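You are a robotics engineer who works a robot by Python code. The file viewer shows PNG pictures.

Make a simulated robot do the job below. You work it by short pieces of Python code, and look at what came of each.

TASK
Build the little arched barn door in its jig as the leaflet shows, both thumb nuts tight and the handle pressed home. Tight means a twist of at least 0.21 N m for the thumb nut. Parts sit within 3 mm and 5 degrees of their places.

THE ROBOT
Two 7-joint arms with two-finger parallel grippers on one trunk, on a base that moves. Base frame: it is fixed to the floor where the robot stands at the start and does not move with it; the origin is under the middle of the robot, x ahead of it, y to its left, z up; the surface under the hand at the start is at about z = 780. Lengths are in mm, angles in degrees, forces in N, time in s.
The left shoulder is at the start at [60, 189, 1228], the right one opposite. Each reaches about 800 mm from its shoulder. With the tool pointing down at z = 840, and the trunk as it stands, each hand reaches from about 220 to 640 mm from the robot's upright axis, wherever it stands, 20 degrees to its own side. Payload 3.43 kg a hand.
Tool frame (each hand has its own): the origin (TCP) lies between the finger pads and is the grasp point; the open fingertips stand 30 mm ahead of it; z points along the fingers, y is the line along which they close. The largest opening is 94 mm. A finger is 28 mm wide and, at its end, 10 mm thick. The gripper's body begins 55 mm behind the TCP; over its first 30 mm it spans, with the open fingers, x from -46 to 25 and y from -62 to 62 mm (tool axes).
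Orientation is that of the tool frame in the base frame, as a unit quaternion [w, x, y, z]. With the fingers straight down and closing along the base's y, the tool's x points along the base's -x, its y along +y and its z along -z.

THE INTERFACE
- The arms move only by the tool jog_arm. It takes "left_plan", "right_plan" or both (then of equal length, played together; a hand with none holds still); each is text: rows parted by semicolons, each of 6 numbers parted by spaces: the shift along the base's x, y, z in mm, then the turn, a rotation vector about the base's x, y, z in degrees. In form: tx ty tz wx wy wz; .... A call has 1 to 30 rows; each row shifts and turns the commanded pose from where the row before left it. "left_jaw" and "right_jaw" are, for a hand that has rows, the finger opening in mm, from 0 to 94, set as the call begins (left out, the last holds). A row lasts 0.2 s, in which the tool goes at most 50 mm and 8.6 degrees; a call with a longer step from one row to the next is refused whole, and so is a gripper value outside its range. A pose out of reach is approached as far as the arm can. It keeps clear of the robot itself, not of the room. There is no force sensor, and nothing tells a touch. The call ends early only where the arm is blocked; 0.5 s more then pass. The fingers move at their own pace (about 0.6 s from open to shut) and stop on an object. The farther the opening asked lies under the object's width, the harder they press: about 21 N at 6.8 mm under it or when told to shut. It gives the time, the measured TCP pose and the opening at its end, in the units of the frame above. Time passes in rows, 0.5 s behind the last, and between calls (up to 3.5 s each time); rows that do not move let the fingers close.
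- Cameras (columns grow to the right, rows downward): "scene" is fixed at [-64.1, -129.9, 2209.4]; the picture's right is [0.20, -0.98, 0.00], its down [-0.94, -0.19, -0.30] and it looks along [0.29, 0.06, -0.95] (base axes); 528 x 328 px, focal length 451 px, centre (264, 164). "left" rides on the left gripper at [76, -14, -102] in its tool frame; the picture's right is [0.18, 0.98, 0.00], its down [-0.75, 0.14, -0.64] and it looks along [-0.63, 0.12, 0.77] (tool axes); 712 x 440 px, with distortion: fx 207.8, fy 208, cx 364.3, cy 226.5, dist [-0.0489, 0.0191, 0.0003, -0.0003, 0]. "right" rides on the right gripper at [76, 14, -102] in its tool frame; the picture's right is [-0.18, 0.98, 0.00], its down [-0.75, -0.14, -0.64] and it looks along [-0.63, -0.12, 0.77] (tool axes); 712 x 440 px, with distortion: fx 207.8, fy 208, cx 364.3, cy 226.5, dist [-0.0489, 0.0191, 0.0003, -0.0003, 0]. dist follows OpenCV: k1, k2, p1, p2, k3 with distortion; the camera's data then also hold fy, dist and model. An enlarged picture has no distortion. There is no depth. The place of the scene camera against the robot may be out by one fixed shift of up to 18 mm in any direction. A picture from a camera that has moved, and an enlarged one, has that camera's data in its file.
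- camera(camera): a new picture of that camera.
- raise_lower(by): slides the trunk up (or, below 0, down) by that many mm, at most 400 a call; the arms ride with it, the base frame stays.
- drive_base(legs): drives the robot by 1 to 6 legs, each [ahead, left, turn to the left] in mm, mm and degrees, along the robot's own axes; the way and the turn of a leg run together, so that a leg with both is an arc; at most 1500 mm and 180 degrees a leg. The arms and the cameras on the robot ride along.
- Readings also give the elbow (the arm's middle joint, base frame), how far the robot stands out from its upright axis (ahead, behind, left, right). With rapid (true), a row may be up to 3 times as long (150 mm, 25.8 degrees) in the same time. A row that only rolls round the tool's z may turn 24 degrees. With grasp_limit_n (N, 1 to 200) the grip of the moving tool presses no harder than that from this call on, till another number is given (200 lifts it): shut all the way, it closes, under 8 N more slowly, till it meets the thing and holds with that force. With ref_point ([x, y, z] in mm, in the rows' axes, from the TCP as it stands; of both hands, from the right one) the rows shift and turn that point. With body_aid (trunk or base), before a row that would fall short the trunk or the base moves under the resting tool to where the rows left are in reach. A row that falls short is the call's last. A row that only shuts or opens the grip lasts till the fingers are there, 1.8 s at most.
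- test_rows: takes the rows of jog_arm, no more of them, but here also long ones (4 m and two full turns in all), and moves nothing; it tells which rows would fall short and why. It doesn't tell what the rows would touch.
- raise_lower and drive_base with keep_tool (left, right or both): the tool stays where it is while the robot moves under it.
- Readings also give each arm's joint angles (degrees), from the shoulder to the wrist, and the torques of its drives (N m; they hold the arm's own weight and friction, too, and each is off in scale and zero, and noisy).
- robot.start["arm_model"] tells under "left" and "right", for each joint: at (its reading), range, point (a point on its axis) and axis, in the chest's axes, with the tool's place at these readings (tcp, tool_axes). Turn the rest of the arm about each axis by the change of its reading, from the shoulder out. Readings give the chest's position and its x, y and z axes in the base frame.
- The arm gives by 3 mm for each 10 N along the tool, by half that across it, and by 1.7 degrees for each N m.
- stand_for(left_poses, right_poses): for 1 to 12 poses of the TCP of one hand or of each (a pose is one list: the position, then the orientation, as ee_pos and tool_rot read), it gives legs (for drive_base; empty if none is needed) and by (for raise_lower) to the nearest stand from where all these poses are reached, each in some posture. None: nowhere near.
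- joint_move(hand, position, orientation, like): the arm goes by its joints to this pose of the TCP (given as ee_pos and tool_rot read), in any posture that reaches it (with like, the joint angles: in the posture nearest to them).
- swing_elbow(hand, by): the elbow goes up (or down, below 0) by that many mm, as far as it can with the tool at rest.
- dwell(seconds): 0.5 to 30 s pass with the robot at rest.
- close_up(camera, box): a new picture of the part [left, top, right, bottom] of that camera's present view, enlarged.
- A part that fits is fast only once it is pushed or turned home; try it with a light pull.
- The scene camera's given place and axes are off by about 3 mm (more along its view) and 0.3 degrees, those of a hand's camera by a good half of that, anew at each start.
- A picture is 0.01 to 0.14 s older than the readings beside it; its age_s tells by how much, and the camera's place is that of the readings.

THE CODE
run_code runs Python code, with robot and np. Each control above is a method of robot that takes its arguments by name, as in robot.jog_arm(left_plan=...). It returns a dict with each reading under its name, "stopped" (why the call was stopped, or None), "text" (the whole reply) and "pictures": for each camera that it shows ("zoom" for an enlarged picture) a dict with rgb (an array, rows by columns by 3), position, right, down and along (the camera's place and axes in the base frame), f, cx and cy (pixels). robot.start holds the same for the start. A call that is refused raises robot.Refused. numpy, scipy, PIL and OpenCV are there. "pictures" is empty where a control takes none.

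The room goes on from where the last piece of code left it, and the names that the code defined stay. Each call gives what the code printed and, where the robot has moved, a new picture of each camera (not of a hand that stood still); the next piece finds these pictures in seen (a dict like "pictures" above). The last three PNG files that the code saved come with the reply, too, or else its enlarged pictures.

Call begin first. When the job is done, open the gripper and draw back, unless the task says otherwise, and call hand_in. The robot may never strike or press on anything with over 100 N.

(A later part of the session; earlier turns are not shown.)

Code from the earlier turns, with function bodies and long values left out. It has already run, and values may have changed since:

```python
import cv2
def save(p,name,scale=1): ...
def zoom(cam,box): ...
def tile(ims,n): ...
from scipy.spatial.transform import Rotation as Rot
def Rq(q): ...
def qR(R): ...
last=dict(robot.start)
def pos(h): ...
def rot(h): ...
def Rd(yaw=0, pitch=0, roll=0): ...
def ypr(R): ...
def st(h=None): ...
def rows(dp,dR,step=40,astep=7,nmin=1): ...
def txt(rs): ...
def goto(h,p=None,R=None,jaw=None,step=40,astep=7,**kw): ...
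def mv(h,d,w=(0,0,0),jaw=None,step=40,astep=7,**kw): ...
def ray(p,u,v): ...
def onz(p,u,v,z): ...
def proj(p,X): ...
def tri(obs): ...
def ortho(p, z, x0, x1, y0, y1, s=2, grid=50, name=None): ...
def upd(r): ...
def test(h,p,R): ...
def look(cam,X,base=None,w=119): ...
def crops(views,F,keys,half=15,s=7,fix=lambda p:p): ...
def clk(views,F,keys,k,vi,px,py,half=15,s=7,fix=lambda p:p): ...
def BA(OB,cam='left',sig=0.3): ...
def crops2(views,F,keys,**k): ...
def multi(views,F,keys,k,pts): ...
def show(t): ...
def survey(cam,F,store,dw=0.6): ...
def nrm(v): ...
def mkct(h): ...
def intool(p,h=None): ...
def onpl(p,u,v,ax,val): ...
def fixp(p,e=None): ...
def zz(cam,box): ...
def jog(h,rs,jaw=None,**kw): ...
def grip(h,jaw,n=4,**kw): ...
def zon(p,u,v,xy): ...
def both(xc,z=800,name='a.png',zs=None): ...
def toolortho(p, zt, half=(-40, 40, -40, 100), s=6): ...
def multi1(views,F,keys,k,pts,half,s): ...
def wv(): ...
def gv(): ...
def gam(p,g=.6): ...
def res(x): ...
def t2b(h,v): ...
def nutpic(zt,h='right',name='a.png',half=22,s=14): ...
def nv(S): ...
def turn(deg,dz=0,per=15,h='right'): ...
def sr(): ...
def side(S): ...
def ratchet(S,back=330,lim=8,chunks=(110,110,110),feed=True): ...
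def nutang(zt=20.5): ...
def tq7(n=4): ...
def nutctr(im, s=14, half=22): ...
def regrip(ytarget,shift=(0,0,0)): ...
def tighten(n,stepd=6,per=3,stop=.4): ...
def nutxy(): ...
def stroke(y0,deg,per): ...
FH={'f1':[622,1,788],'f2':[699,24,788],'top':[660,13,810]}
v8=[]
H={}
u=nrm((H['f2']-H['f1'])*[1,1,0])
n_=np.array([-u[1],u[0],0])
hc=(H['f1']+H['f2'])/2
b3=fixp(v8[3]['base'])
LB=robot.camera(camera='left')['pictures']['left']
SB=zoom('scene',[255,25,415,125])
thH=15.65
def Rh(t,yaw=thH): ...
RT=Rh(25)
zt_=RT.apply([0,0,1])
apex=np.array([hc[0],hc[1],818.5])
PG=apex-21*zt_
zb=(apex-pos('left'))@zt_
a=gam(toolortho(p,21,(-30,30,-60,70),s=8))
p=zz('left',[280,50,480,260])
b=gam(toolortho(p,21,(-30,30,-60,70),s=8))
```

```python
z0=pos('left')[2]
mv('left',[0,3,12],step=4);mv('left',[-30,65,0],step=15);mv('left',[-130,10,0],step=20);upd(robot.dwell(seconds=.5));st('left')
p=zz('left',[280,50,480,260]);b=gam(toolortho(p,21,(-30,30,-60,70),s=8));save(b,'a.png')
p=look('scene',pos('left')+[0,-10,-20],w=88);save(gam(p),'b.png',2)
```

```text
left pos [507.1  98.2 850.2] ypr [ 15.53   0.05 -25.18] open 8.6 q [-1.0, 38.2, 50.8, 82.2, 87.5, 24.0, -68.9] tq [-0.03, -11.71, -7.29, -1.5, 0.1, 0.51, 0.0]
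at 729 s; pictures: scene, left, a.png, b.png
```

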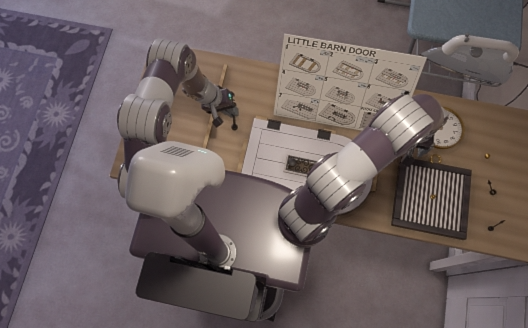

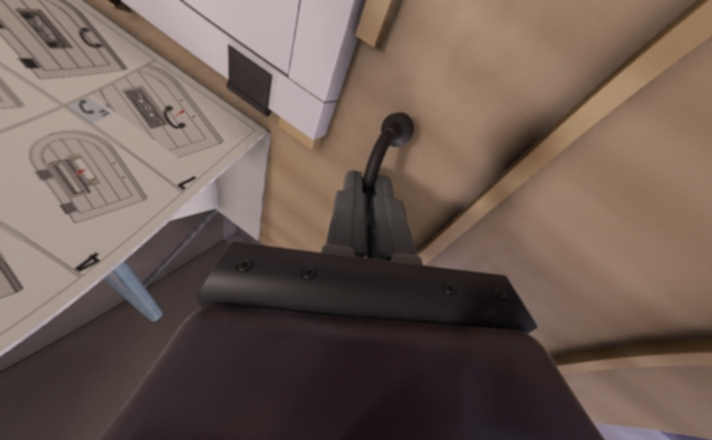

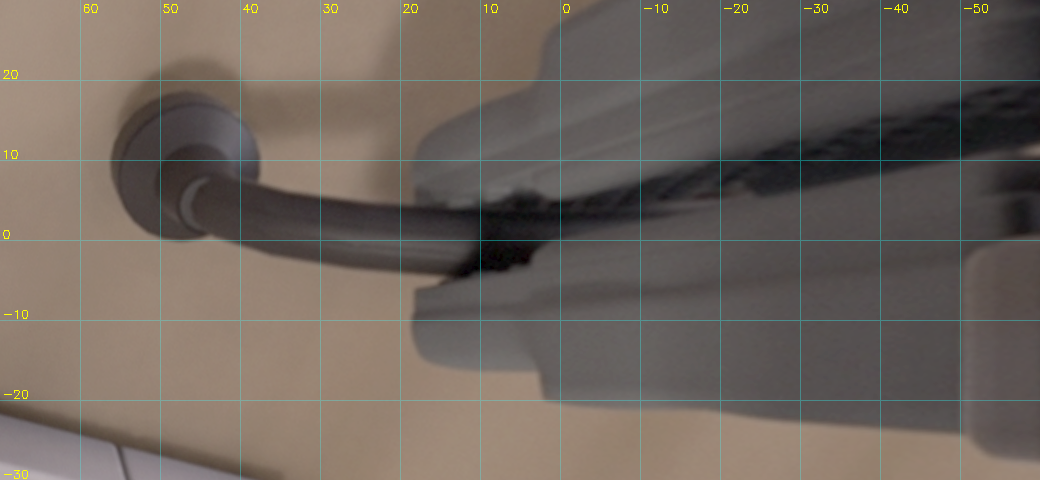

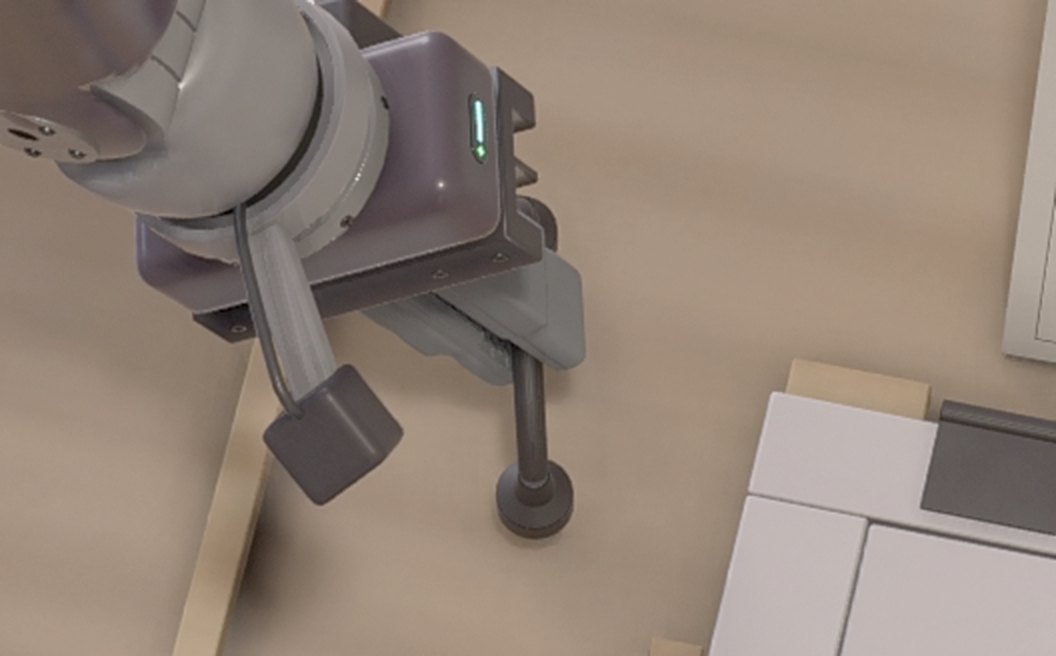

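```python
mv('left',[0,0,-9],step=3);mv('left',[0,0,z0-pos('left')[2]],step=1.5);st('left')
grip('left',34,n=4)
hp=pos('left')+21*zt_;print(hp)
mv('left',-35*zt_,step=8)
goto('left',[hp[0],hp[1],885],Rd(thH),step=15,astep=5);upd(robot.dwell(seconds=.5));st('left')
p=zz('left',[280,40,480,240]);a=gam(ortho(fixp(p),787.7,hp[0]-65,hp[0]+65,hp[1]-40,hp[1]+40,8,10));save(a,'a.png')
```

```text
left pos [507.2  97.6 837.9] ypr [ 15.53   0.05 -25.18] open 8.6 q [-1.2, 40.2, 51.8, 79.6, 88.6, 24.0, -69.9] tq [0.33, -10.95, -6.47, -1.07, 0.05, 0.51, -0.11]
[509.49  87.45 818.97]
left pos [509.5  87.6 885. ] ypr [15.98  0.    0.  ] open 33.8 q [-15.4, 60.7, -7.0, 115.2, 0.4, 11.0, 31.1] tq [0.08, -13.41, -6.53, -1.11, 0.09, -0.08, -0.09]
at 736 s; pictures: scene, left, a.png
```

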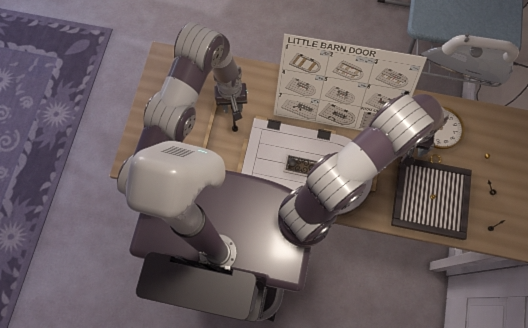

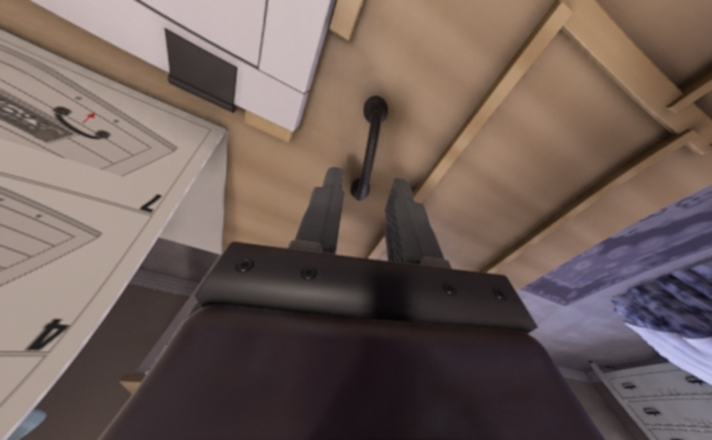

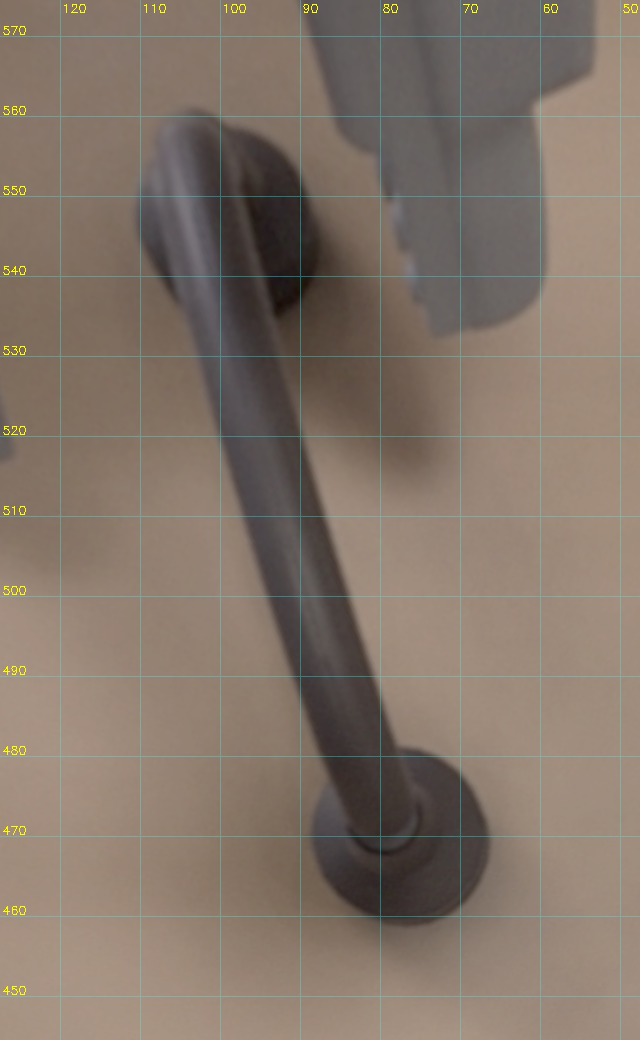

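```python
import inspect
st('left'); st('right')
r=robot.camera(camera='left')
p=r['pictures']['left']
from PIL import Image
Image.fromarray(p['rgb']).save('l.png')
```

```text
left pos [509.5  87.6 885. ] ypr [15.98  0.    0.  ] open 33.8 q [-15.4, 60.7, -7.0, 115.2, 0.4, 11.0, 31.1] tq [0.08, -13.41, -6.53, -1.11, 0.09, -0.08, -0.09]
right pos [ 429.2 -430.8 1018.4] ypr [0.   0.23 0.11] open 94.1 q [40.5, 19.3, 29.4, 98.7, 0.0, 32.8, -40.7] tq [-0.21, -12.9, -8.07, -3.64, 0.01, 0.03, 0.0]
at 736 s; pictures: l.png
```

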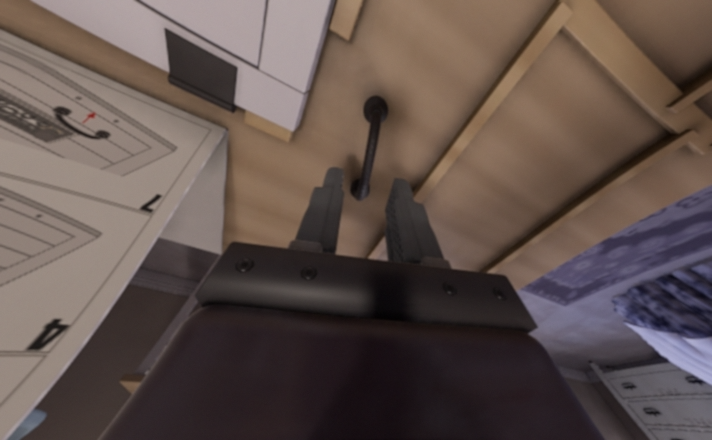

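```python
p=zz('left',[310,85,440,215])
pf=fixp(p)
im=ortho(pf,787.7,440,580,30,150,s=5,grid=10,name='h.png')
q=zz('left',[0,70,200,215]); save(q['rgb'],'leaf.png')
print(p['rgb'].shape)
save(toolortho(p,885-818.5,(-40,40,-60,60),s=6),'t.png')
```

```text
(443, 712, 3)
at 736 s; pictures: h.png, leaf.png, t.png
```

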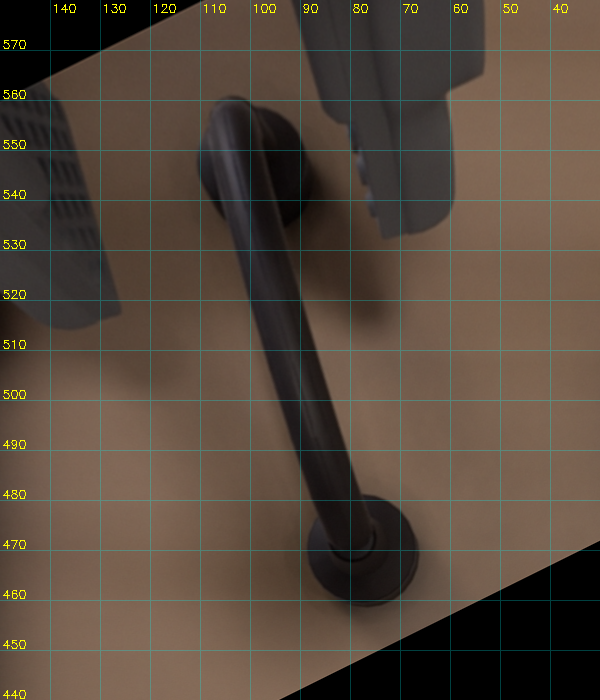

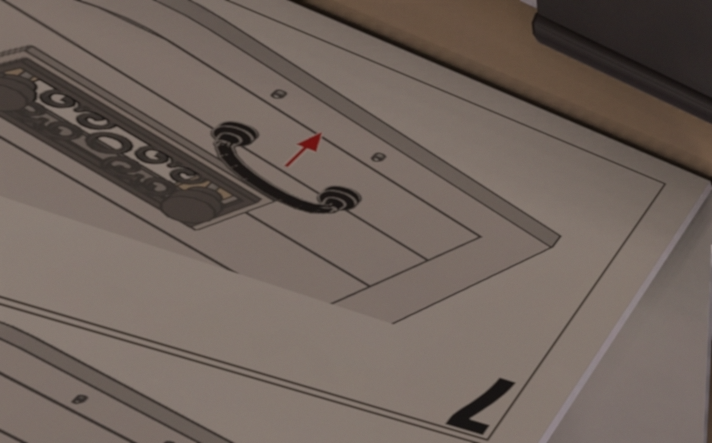

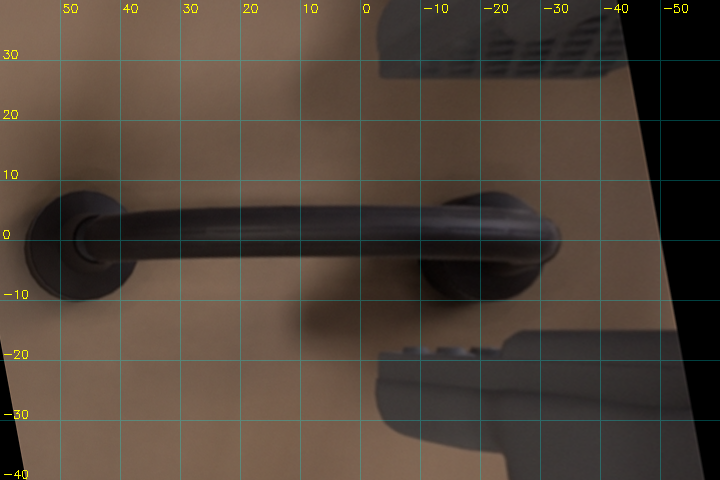

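```python
goto('left',[508.7,88.3,850],Rd(15.6),jaw=24,step=20)
goto('left',[508.7,88.3,838],Rd(15.6),step=8)
st('left')
p=zz('left',[290,90,460,240]); save(gam(p,.6),'a.png')
save(gam(toolortho(p,pos('left')[2]-787.7,(-30,30,-60,60),s=7),.6) if False else toolortho(p,pos('left')[2]-787.7,(-30,30,-60,60),s=7),'t.png')
```

```text
left pos [509.6  89.  838. ] ypr [15.51  0.02 -0.11] open 23.8 q [-15.3, 67.8, -5.0, 109.9, 0.2, 7.2, 30.6] tq [-0.14, -14.35, -6.37, -0.06, 0.07, -0.09, -0.06]
at 737 s; pictures: scene, left, a.png, t.png
```

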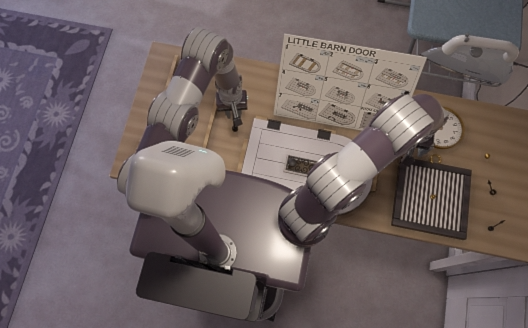

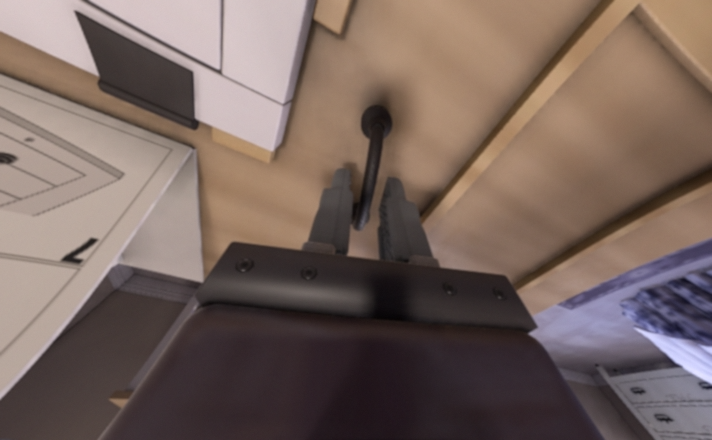

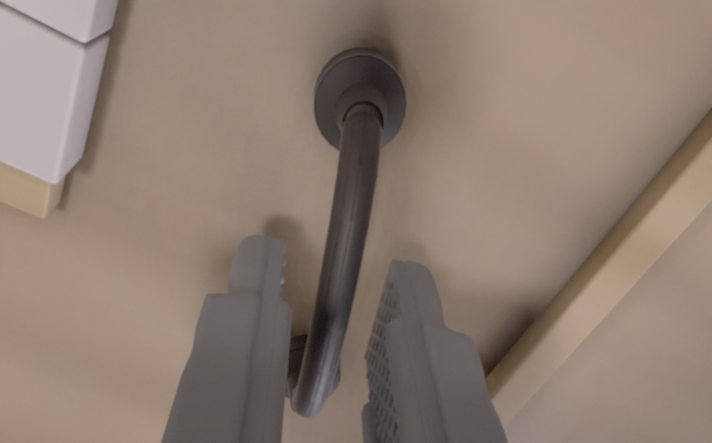

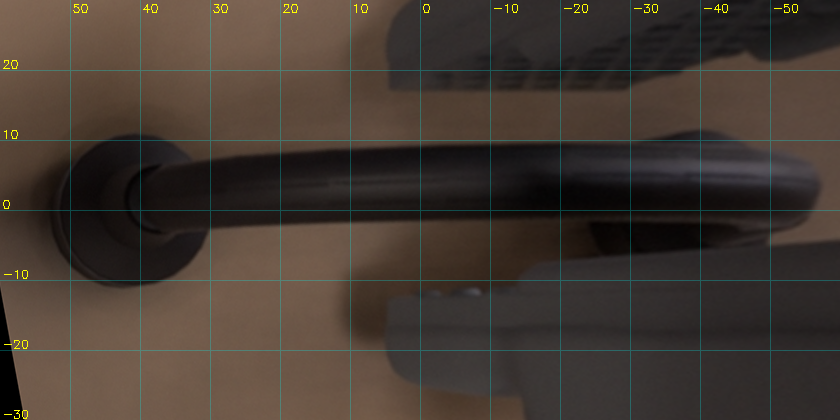

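```python
grip('left',0,n=7,grasp_limit_n=6)
st('left')
grip('left',0,n=4,grasp_limit_n=200)
st('left')
p=zz('left',[290,90,460,240]); save(gam(p,.6),'a.png')
pH0=p
save(toolortho(p,pos('left')[2]-787.7,(-30,30,-60,60),s=7),'t.png')
```

```text
left pos [508.9  89.1 837.5] ypr [15.63  0.26 -0.2 ] open 8.9 q [-15.1, 67.8, -5.0, 109.9, 2.2, 7.2, 28.5] tq [0.02, -12.95, -6.57, -1.06, -0.02, -0.23, -0.02]
left pos [509.   89.1 837.5] ypr [15.63  0.26 -0.2 ] open 8.9 q [-15.1, 67.8, -5.0, 109.9, 2.2, 7.2, 28.5] tq [0.37, -13.13, -6.45, -1.06, -0.01, -0.23, -0.04]
at 741 s; pictures: scene, left, a.png, t.png
```

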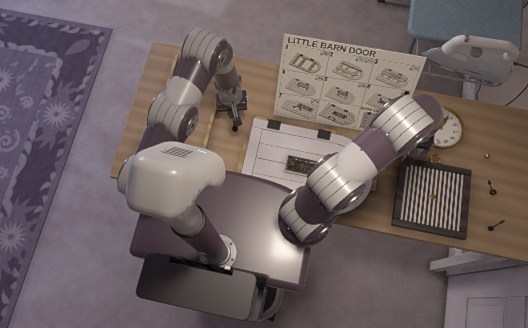

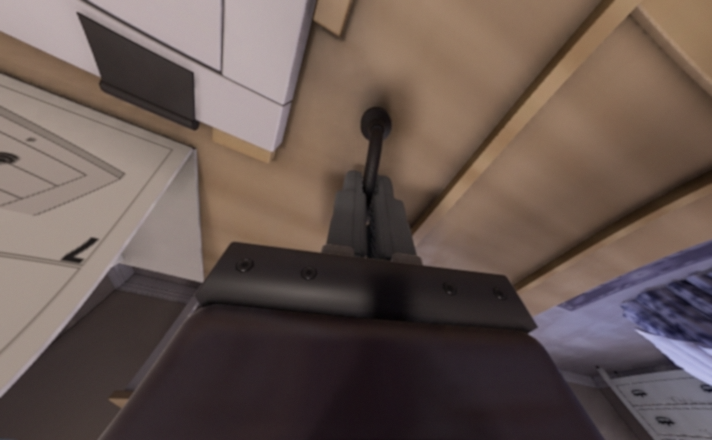

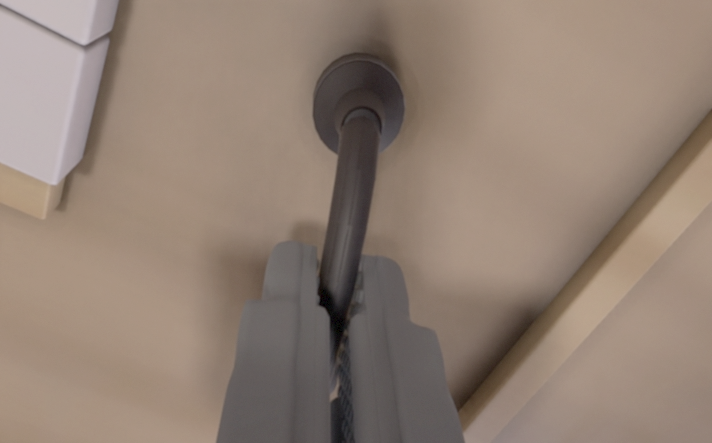

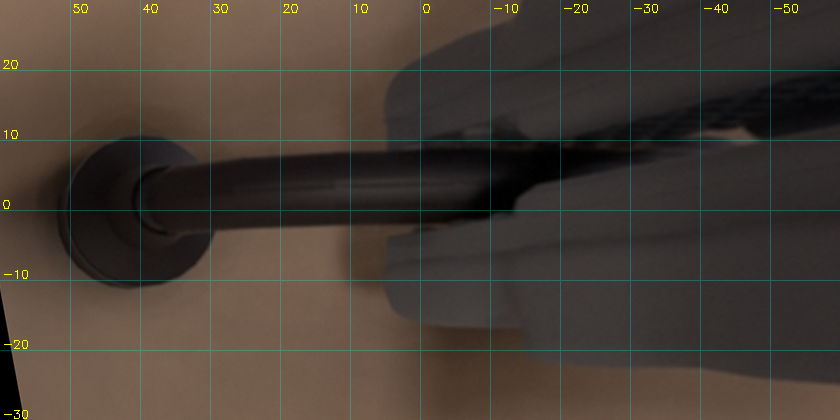

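```python
mv('left',[0,0,25],step=10)
mv('left',[0,0,70],step=25)
st('left')
p=zz('left',[290,90,460,240]); pH1=p
save(toolortho(p,49.8,(-30,30,-60,60),s=7),'t.png')
r=upd(robot.drive_base(legs=[[-88,0,0]]))
print(r['text'])
```

```text
left pos [508.4  87.3 933.3] ypr [15.63  0.13 -0.1 ] open 8.9 q [-15.2, 52.4, -6.8, 118.1, 1.1, 16.2, 29.8] tq [-0.01, -12.96, -7.04, -1.87, 0.02, 0.05, -0.07]
clock: 744.5
left_ee_pos: [421.2, 88.3, 933.3]
left_tool_rot: [0.0, -0.135, 0.991, -0.001]
left_opening: 8.9
left_joint angles: [-15.3, 52.4, -6.8, 118.2, 0.4, 16.0, 30.5]
left_joint torques: [0.42, -12.99, -6.98, -1.7, 0.11, 0.0, -0.09]
left_elbow: [313.4, 117.5, 1390.3]
right_ee_pos: [342.3, -429.8, 1018.5]
right_tool_rot: [-0.002, -0.001, 1.0, 0.001]
right_opening: 94.1
right_joint angles: [40.4, 19.5, 29.3, 98.6, 0.0, 32.9, -40.6]
right_joint torques: [-0.55, -12.5, -8.33, -4.04, -0.06, 0.11, 0.02]
right_elbow: [205.7, -315.3, 1434.5]
trunk travel left (down, up): [-778.0, 212.0]
robot x, y, heading: [-1.3, 3.1, -0.1]
stands out: [470.0, 230.0, 268.0, 492.0]
chest position: [1.0, -1.5, 1206.8]
chest axes: [[1.0, -0.0004, -0.0016], [0.0004, 1.0, 0.001], [0.0016, -0.001, 1.0]]
at 745 s; pictures: scene, right, left, t.png
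```

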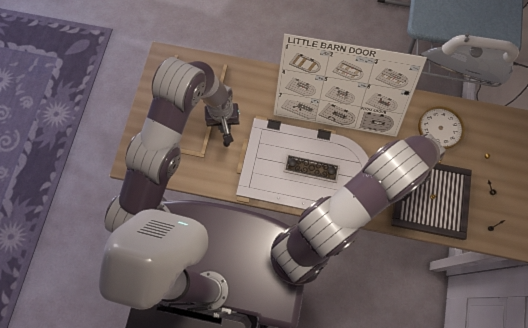

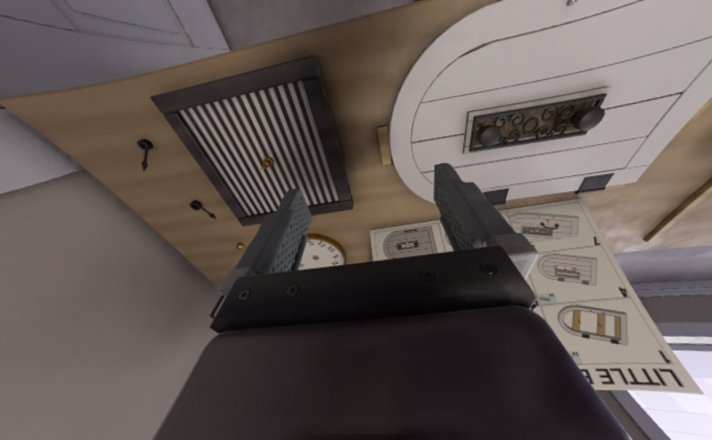

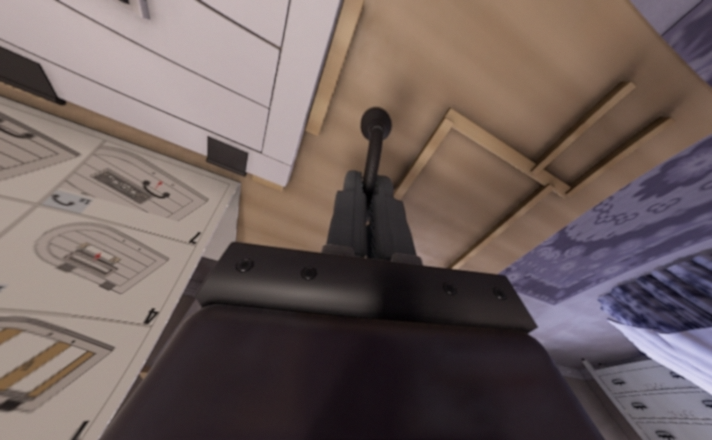

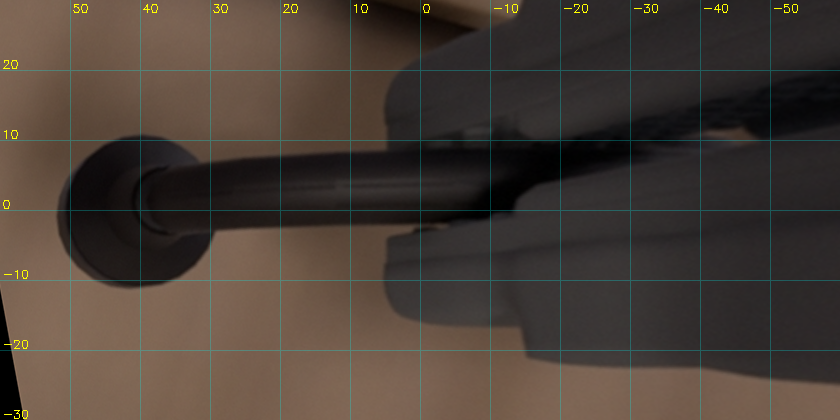

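```python
for P in ([258,-152.3,930],[258,-152.3,855],[300,-100,930],[258,-152.3,835]):
    print(P,test('left',P,Rd(-90.15)))
Rq=qR(Rd(-90.15)) if False else None
q=Rd(-90.15).as_quat(); q=[q[3],q[0],q[1],q[2]]
print(robot.stand_for(left_poses=[[258,-152.3,930]+q,[258,-152.3,850]+q,[258,-152.3,835]+q])['text'])
```

```text
[258, -152.3, 930] every row is in reach
[258, -152.3, 855] every row is in reach
[300, -100, 930] every row is in reach
[258, -152.3, 835] every row is in reach
legs: []
by: 0.0
at 745 s; pictures: scene
```

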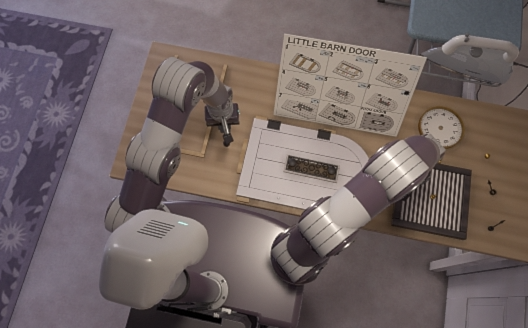

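```python
r=goto('left',[300,-130,925],Rd(-90.15),step=30,astep=7)
print(r['stopped']); st('left')
F={'p1':np.array([257.8,-111.8,805.7]),'p2':np.array([258.1,-192.7,805.7])}
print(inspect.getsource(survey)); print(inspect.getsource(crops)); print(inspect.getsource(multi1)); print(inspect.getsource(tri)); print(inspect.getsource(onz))
p=look('left',[258,-152,805],w=200); pP1=p
ortho(fixp(p),805.7,235,285,-210,-95,s=8,grid=10,name='o.png')
```

```text
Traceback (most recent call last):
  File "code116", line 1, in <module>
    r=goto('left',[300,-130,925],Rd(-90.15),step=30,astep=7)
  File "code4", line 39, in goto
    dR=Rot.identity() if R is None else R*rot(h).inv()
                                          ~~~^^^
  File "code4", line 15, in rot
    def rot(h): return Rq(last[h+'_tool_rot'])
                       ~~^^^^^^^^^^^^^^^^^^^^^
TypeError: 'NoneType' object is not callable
at 745 s; pictures: none, as the robot has not moved
```

```python
def Rq(q): return Rot.from_quat([q[1],q[2],q[3],q[0]])
print(ypr(rot('left')),ypr(rot('right')), pos('left'))
assert abs(ypr(rot('left'))[0]-15.6)<1
r=goto('left',[300,-130,925],Rd(-90.15),step=30,astep=7)
print(r['stopped']); st('left')
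F={'p1':np.array([257.8,-111.8,805.7]),'p2':np.array([258.1,-192.7,805.7])}
p=look('left',[258,-152,805],w=200); pP1=p
_=ortho(fixp(p),805.7,235,285,-210,-95,s=8,grid=10,name='o.png')
```

```text
[15.51  0.02 -0.11] [0.11 0.23 0.11] [421.2  88.3 933.3]
None
left pos [ 298.9 -127.3  926.1] ypr [-90.16  -0.08   0.08] open 8.9 q [-52.9, 54.0, -4.3, 111.3, -0.1, 18.7, -37.2] tq [0.43, -13.91, -7.21, -1.53, 0.08, -0.07, -0.06]
at 748 s; pictures: scene, left, o.png
```

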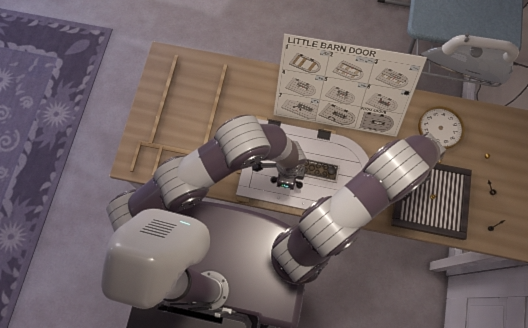

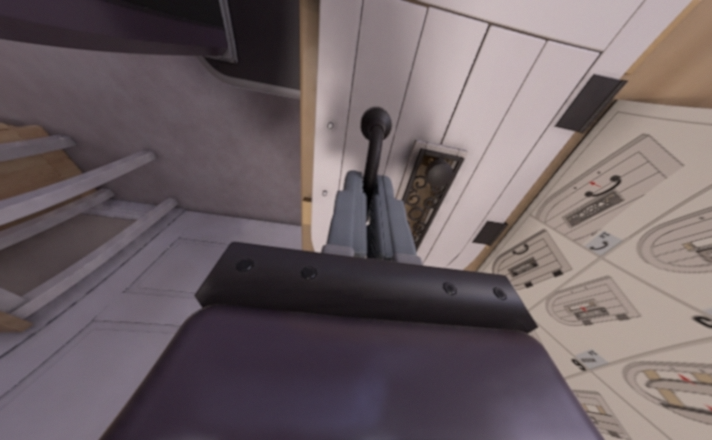

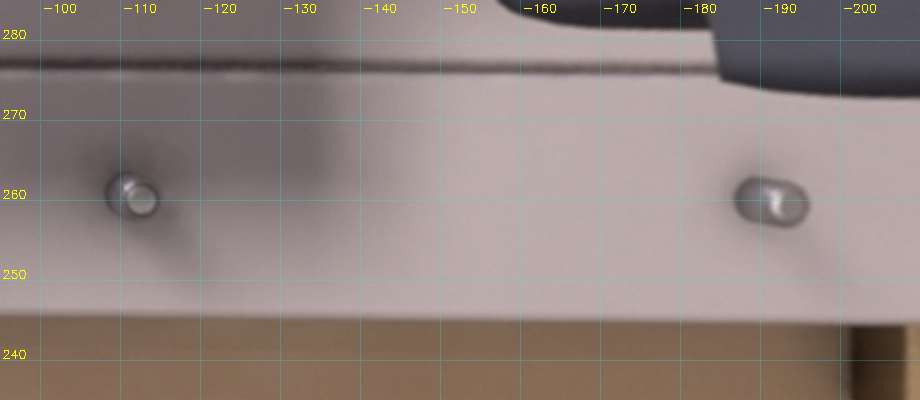

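```python
goto('left',[298,-152.8,872],Rd(-90.4),step=15)
upd(robot.dwell(seconds=0.6))
st('left')
p=look('left',[265,-150,805],w=230); pP2=p
_=ortho(fixp(p),805.7,235,315,-210,-95,s=8,grid=10,name='o.png')
_=save(toolortho(p,pos('left')[2]-805.7,(-60,20,-55,60),s=8),'t.png')
```

```text
left pos [ 297.6 -154.   871.3] ypr [-90.16  -0.    -0.16] open 8.9 q [-55.2, 64.0, -3.4, 101.3, 0.1, 17.9, -35.0] tq [-0.43, -14.7, -7.41, -1.41, 0.02, -0.05, -0.03]
at 750 s; pictures: scene, left, o.png, t.png
```

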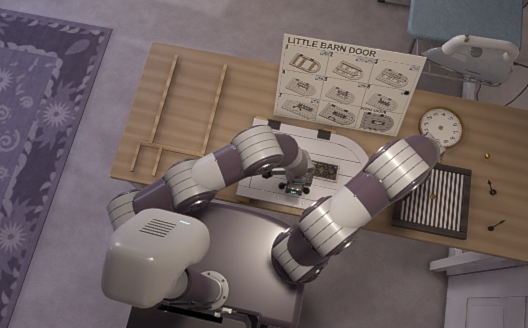

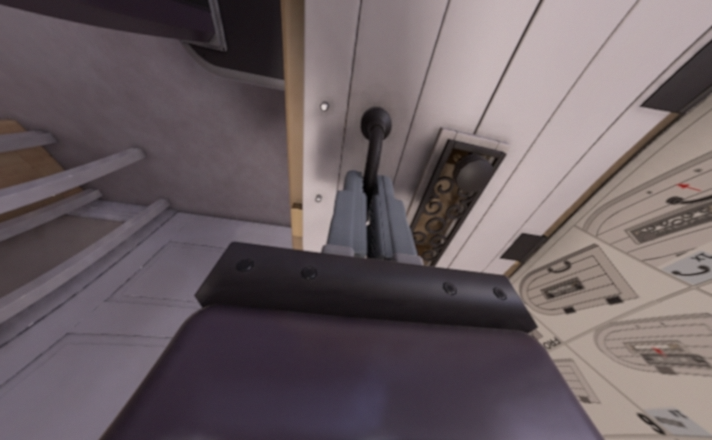

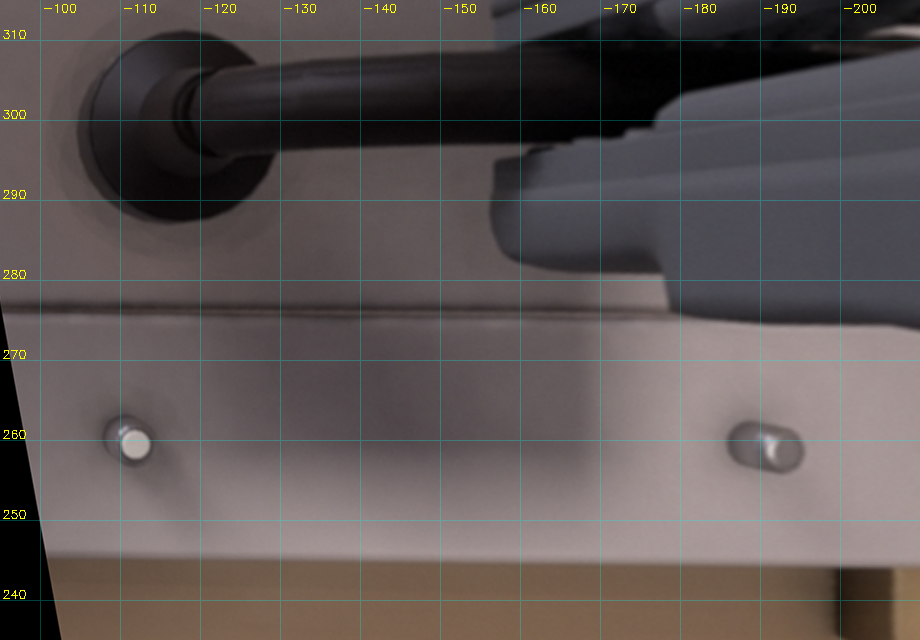

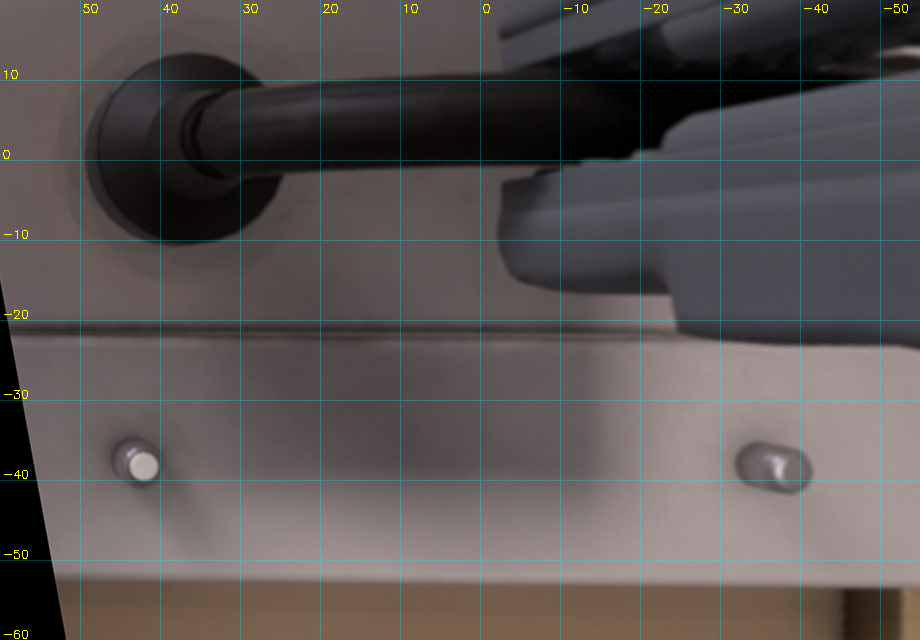

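```python
for P,R in (([300,-400,1000],Rd(100,-35)),([300,-380,875],Rd(100,-35)),([265,-380,875],Rd(90,-35)),([370,-340,900],Rd(125,-30)),([400,-300,900],Rd(145,-30))):
    print(P,test('right',P,R))
print(last['left_elbow'],last['right_elbow'])
pc=robot.camera(camera='right')['pictures']['right']
save(pc['rgb'],'r.png')
```

```text
[300, -400, 1000] right hand would fall short: row 1 (row 1: joint 6 at its end (1 is at the shoulder); short by 7.0 mm and 14.0 degrees; another posture of the arm reaches the last pose; with body_aid the robot looks for a place from which the rows are in reach)
[300, -380, 875] every row is in reach
[265, -380, 875] every row is in reach
[370, -340, 900] every row is in reach
[400, -300, 900] right hand would fall short: row 1 (row 1: joint 6, 7 at its end (1 is at the shoulder); short by 4.0 mm and 3.0 degrees; the last pose is in reach with the trunk moved by 50.0 mm; with body_aid the robot looks for a place from which the rows are in reach)
[231.1, -55.7, 1324.6] [210.2, -316.2, 1437.2]
at 750 s; pictures: scene, r.png
```

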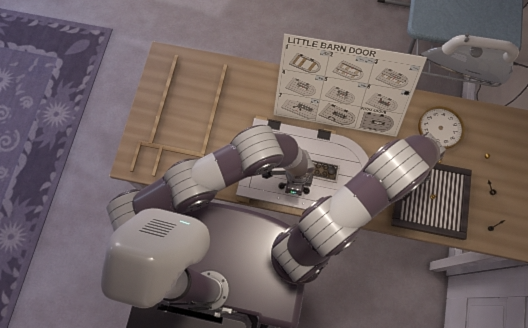

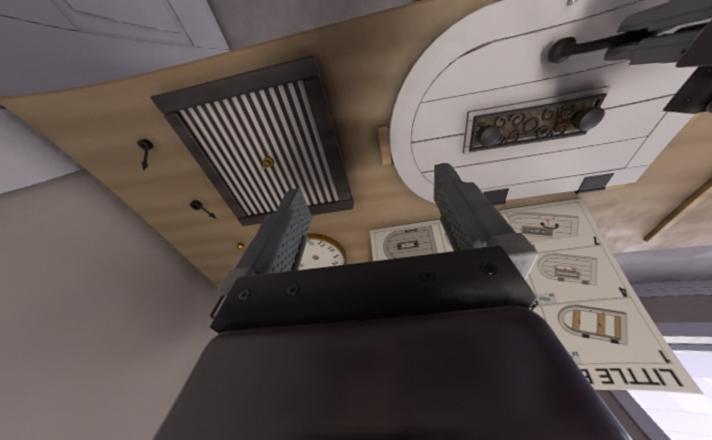

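```python
r=goto('right',[275,-385,930],Rd(90,-20),step=25,astep=7)
print(r['stopped'],'out of reach' in r['text'])
r=goto('right',[268,-350,872],Rd(90,-35),step=20,astep=6)
print(r['stopped'],'out of reach' in r['text'])
st()
p=look('right',[275,-192,812],w=119); pR1=p
save(gam(p,.6)[::-1,::-1].copy(),'a.png')
```

```text
None False
None False
left pos [ 298.  -154.6  870.1] ypr [-90.16  -0.    -0.16] open 8.9 q [-55.2, 64.0, -3.4, 101.5, 0.1, 17.8, -35.1] tq [-0.16, -14.77, -7.97, -1.68, 0.02, 0.01, -0.05]
right pos [ 269.5 -351.1  873.9] ypr [ 89.88 -34.72   0.38] open 94.1 q [52.8, 39.6, 47.3, 82.2, 29.5, 43.9, -170.3] tq [-0.03, -14.07, -6.3, -1.02, 0.14, 0.54, -0.04]
at 755 s; pictures: scene, right, a.png
```

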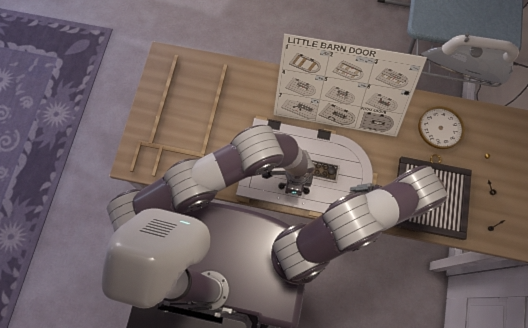

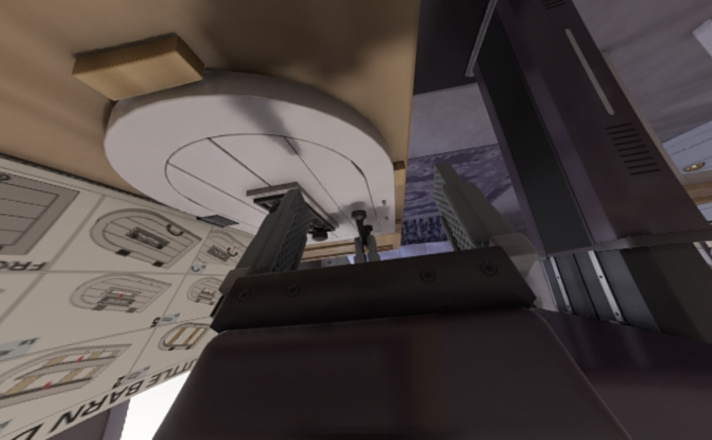

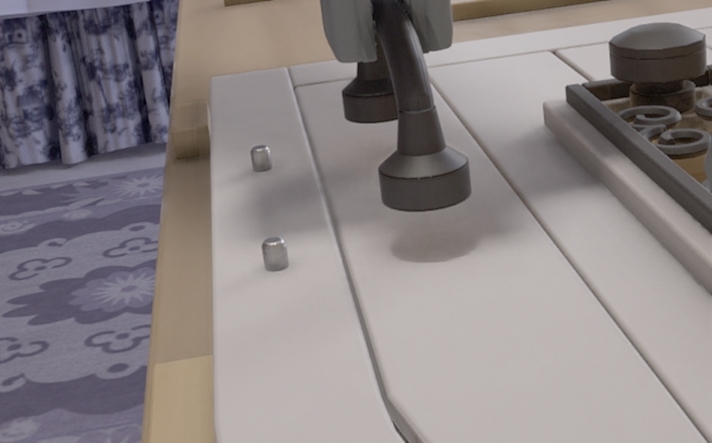

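```python
mv('left',[0,2.0,0],w=(0,0,-0.5))
upd(robot.dwell(seconds=0.6))
st('left')
p=look('left',[280,-150,805],w=260); pP3=p
_=save(toolortho(p,65.0,(-70,70,-60,60),s=7),'t.png')
```

```text
left pos [ 297.9 -152.5  871.3] ypr [-90.65   0.     0.  ] open 8.9 q [-55.0, 63.9, -3.3, 101.6, 0.2, 17.8, -35.8] tq [0.23, -14.62, -7.66, -1.52, 0.02, -0.07, -0.07]
at 756 s; pictures: scene, t.png
```

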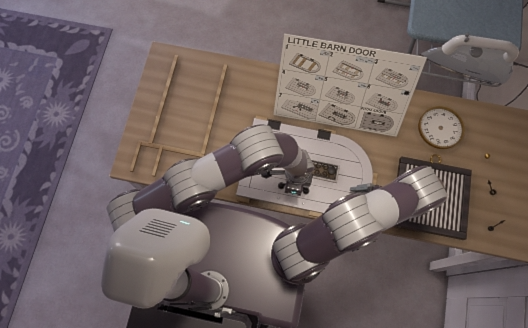

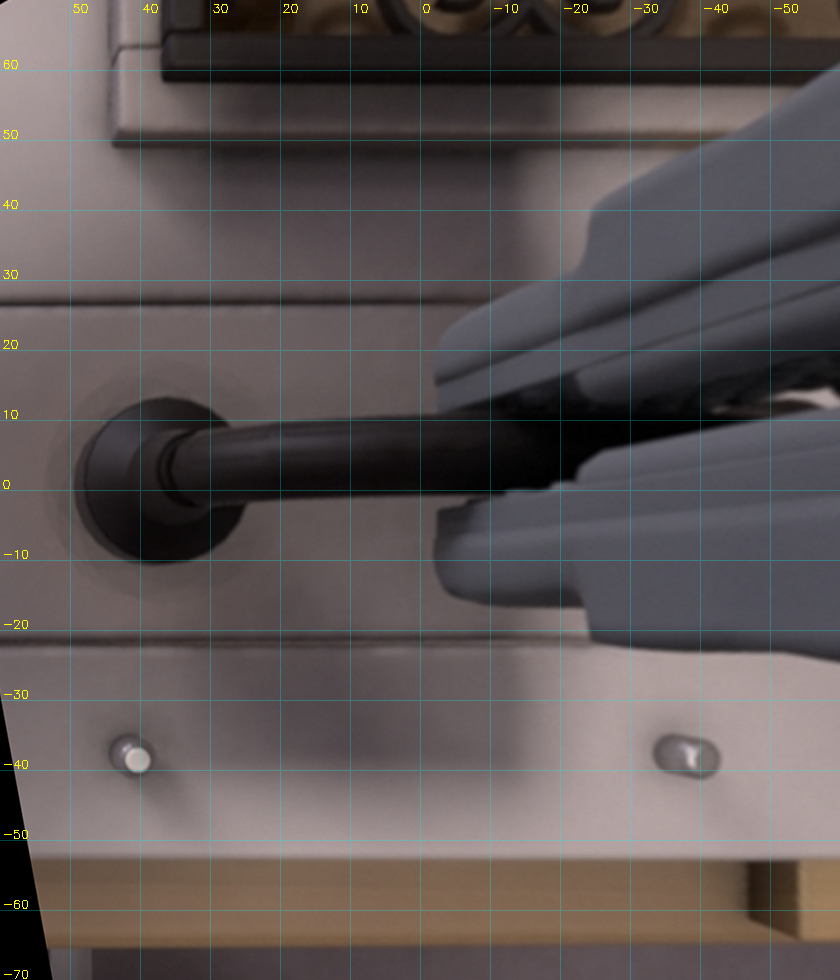

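```python
mv('left',[-38.4,0.45,0],step=10)
upd(robot.dwell(seconds=0.6))
st('left')
p=look('left',[275,-150,805],w=300); pP4=p
_=save(toolortho(p,65.0,(-35,105,-60,60),s=7),'t.png')
p=look('right',[260,-192,812],w=70); pR2=p
save(gam(p,.6)[::-1,::-1].copy(),'a.png')
```

```text
left pos [ 259.7 -152.2  871.3] ypr [-90.65   0.     0.  ] open 8.9 q [-59.6, 61.4, -1.3, 106.0, 0.2, 13.9, -31.2] tq [0.03, -14.14, -7.36, -1.31, 0.04, -0.08, -0.06]
at 757 s; pictures: scene, left, t.png, a.png
```

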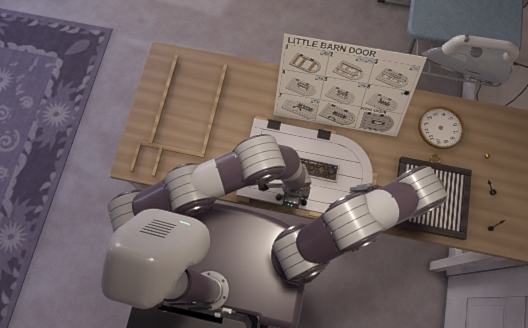

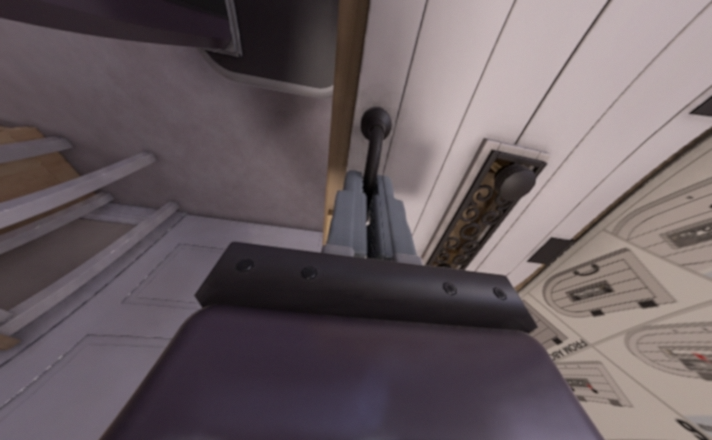

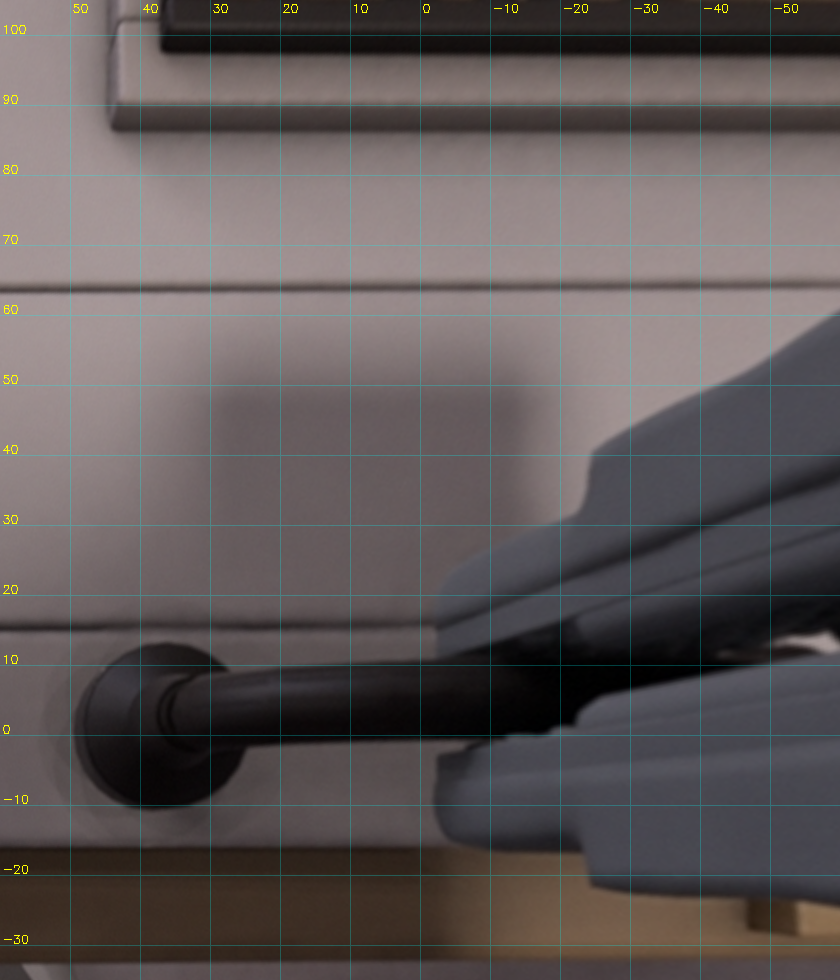

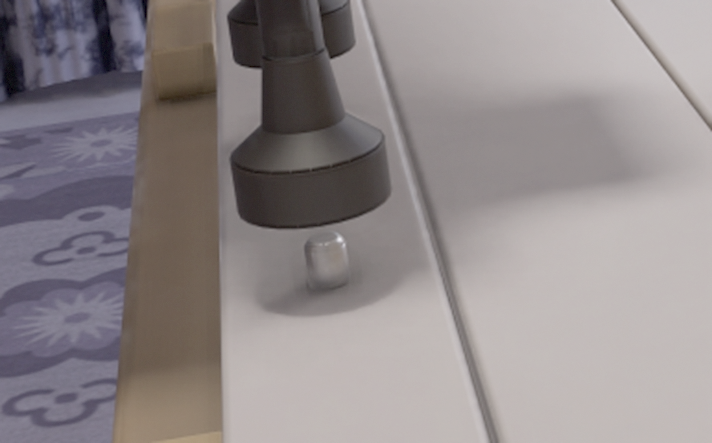

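```python
def vplane(p,y,x0,x1,z0,z1,s=12,grid=5,g=.6):
    xs=np.arange(x0,x1,1/s);zs=np.arange(z1,z0,-1/s)
    X,Z=np.meshgrid(xs,zs)
    P=np.c_[X.ravel(),np.full(X.size,y),Z.ravel()]
    uv=proj(p,P).astype(np.float32)
    im=np.ascontiguousarray(cv2.remap(gam(p,g),uv[:,0].reshape(X.shape),uv[:,1].reshape(X.shape),cv2.INTER_CUBIC))
    ov=im.copy()
    for x in np.arange(np.ceil(x0/grid)*grid,x1,grid):
        c=int(round((x-x0)*s));cv2.line(ov,(c,0),(c,im.shape[0]),(0,255,255),1)
    for z in np.arange(np.ceil(z0/grid)*grid,z1,grid):
        r=int(round((z1-z)*s));cv2.line(ov,(0,r),(im.shape[1],r),(0,255,255),1)
    im=cv2.addWeighted(im,.8,ov,.2,0)
    for x in np.arange(np.ceil(x0/grid)*grid,x1,grid):
        cv2.putText(im,'%d'%x,(int((x-x0)*s)+2,12),0,.4,(255,255,0),1)
    for z in np.arange(np.ceil(z0/grid)*grid,z1,grid):
        cv2.putText(im,'%d'%z,(2,int((z1-z)*s)-2),0,.4,(255,255,0),1)
    return im
a=vplane(fixp(pR2),-192.7,240,280,792,842,s=14)
b=vplane(fixp(pR1),-192.7,240,315,792,842,s=14)
save(a,'a.png');save(b,'b.png')
c=vplane(fixp(pR1),-112.2,240,315,792,842,s=14);save(c,'c.png')
print(fixp(pR2)['position'])
```

```text
[ 256.23 -474.12  913.36]
at 757 s; pictures: a.png, b.png, c.png
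```

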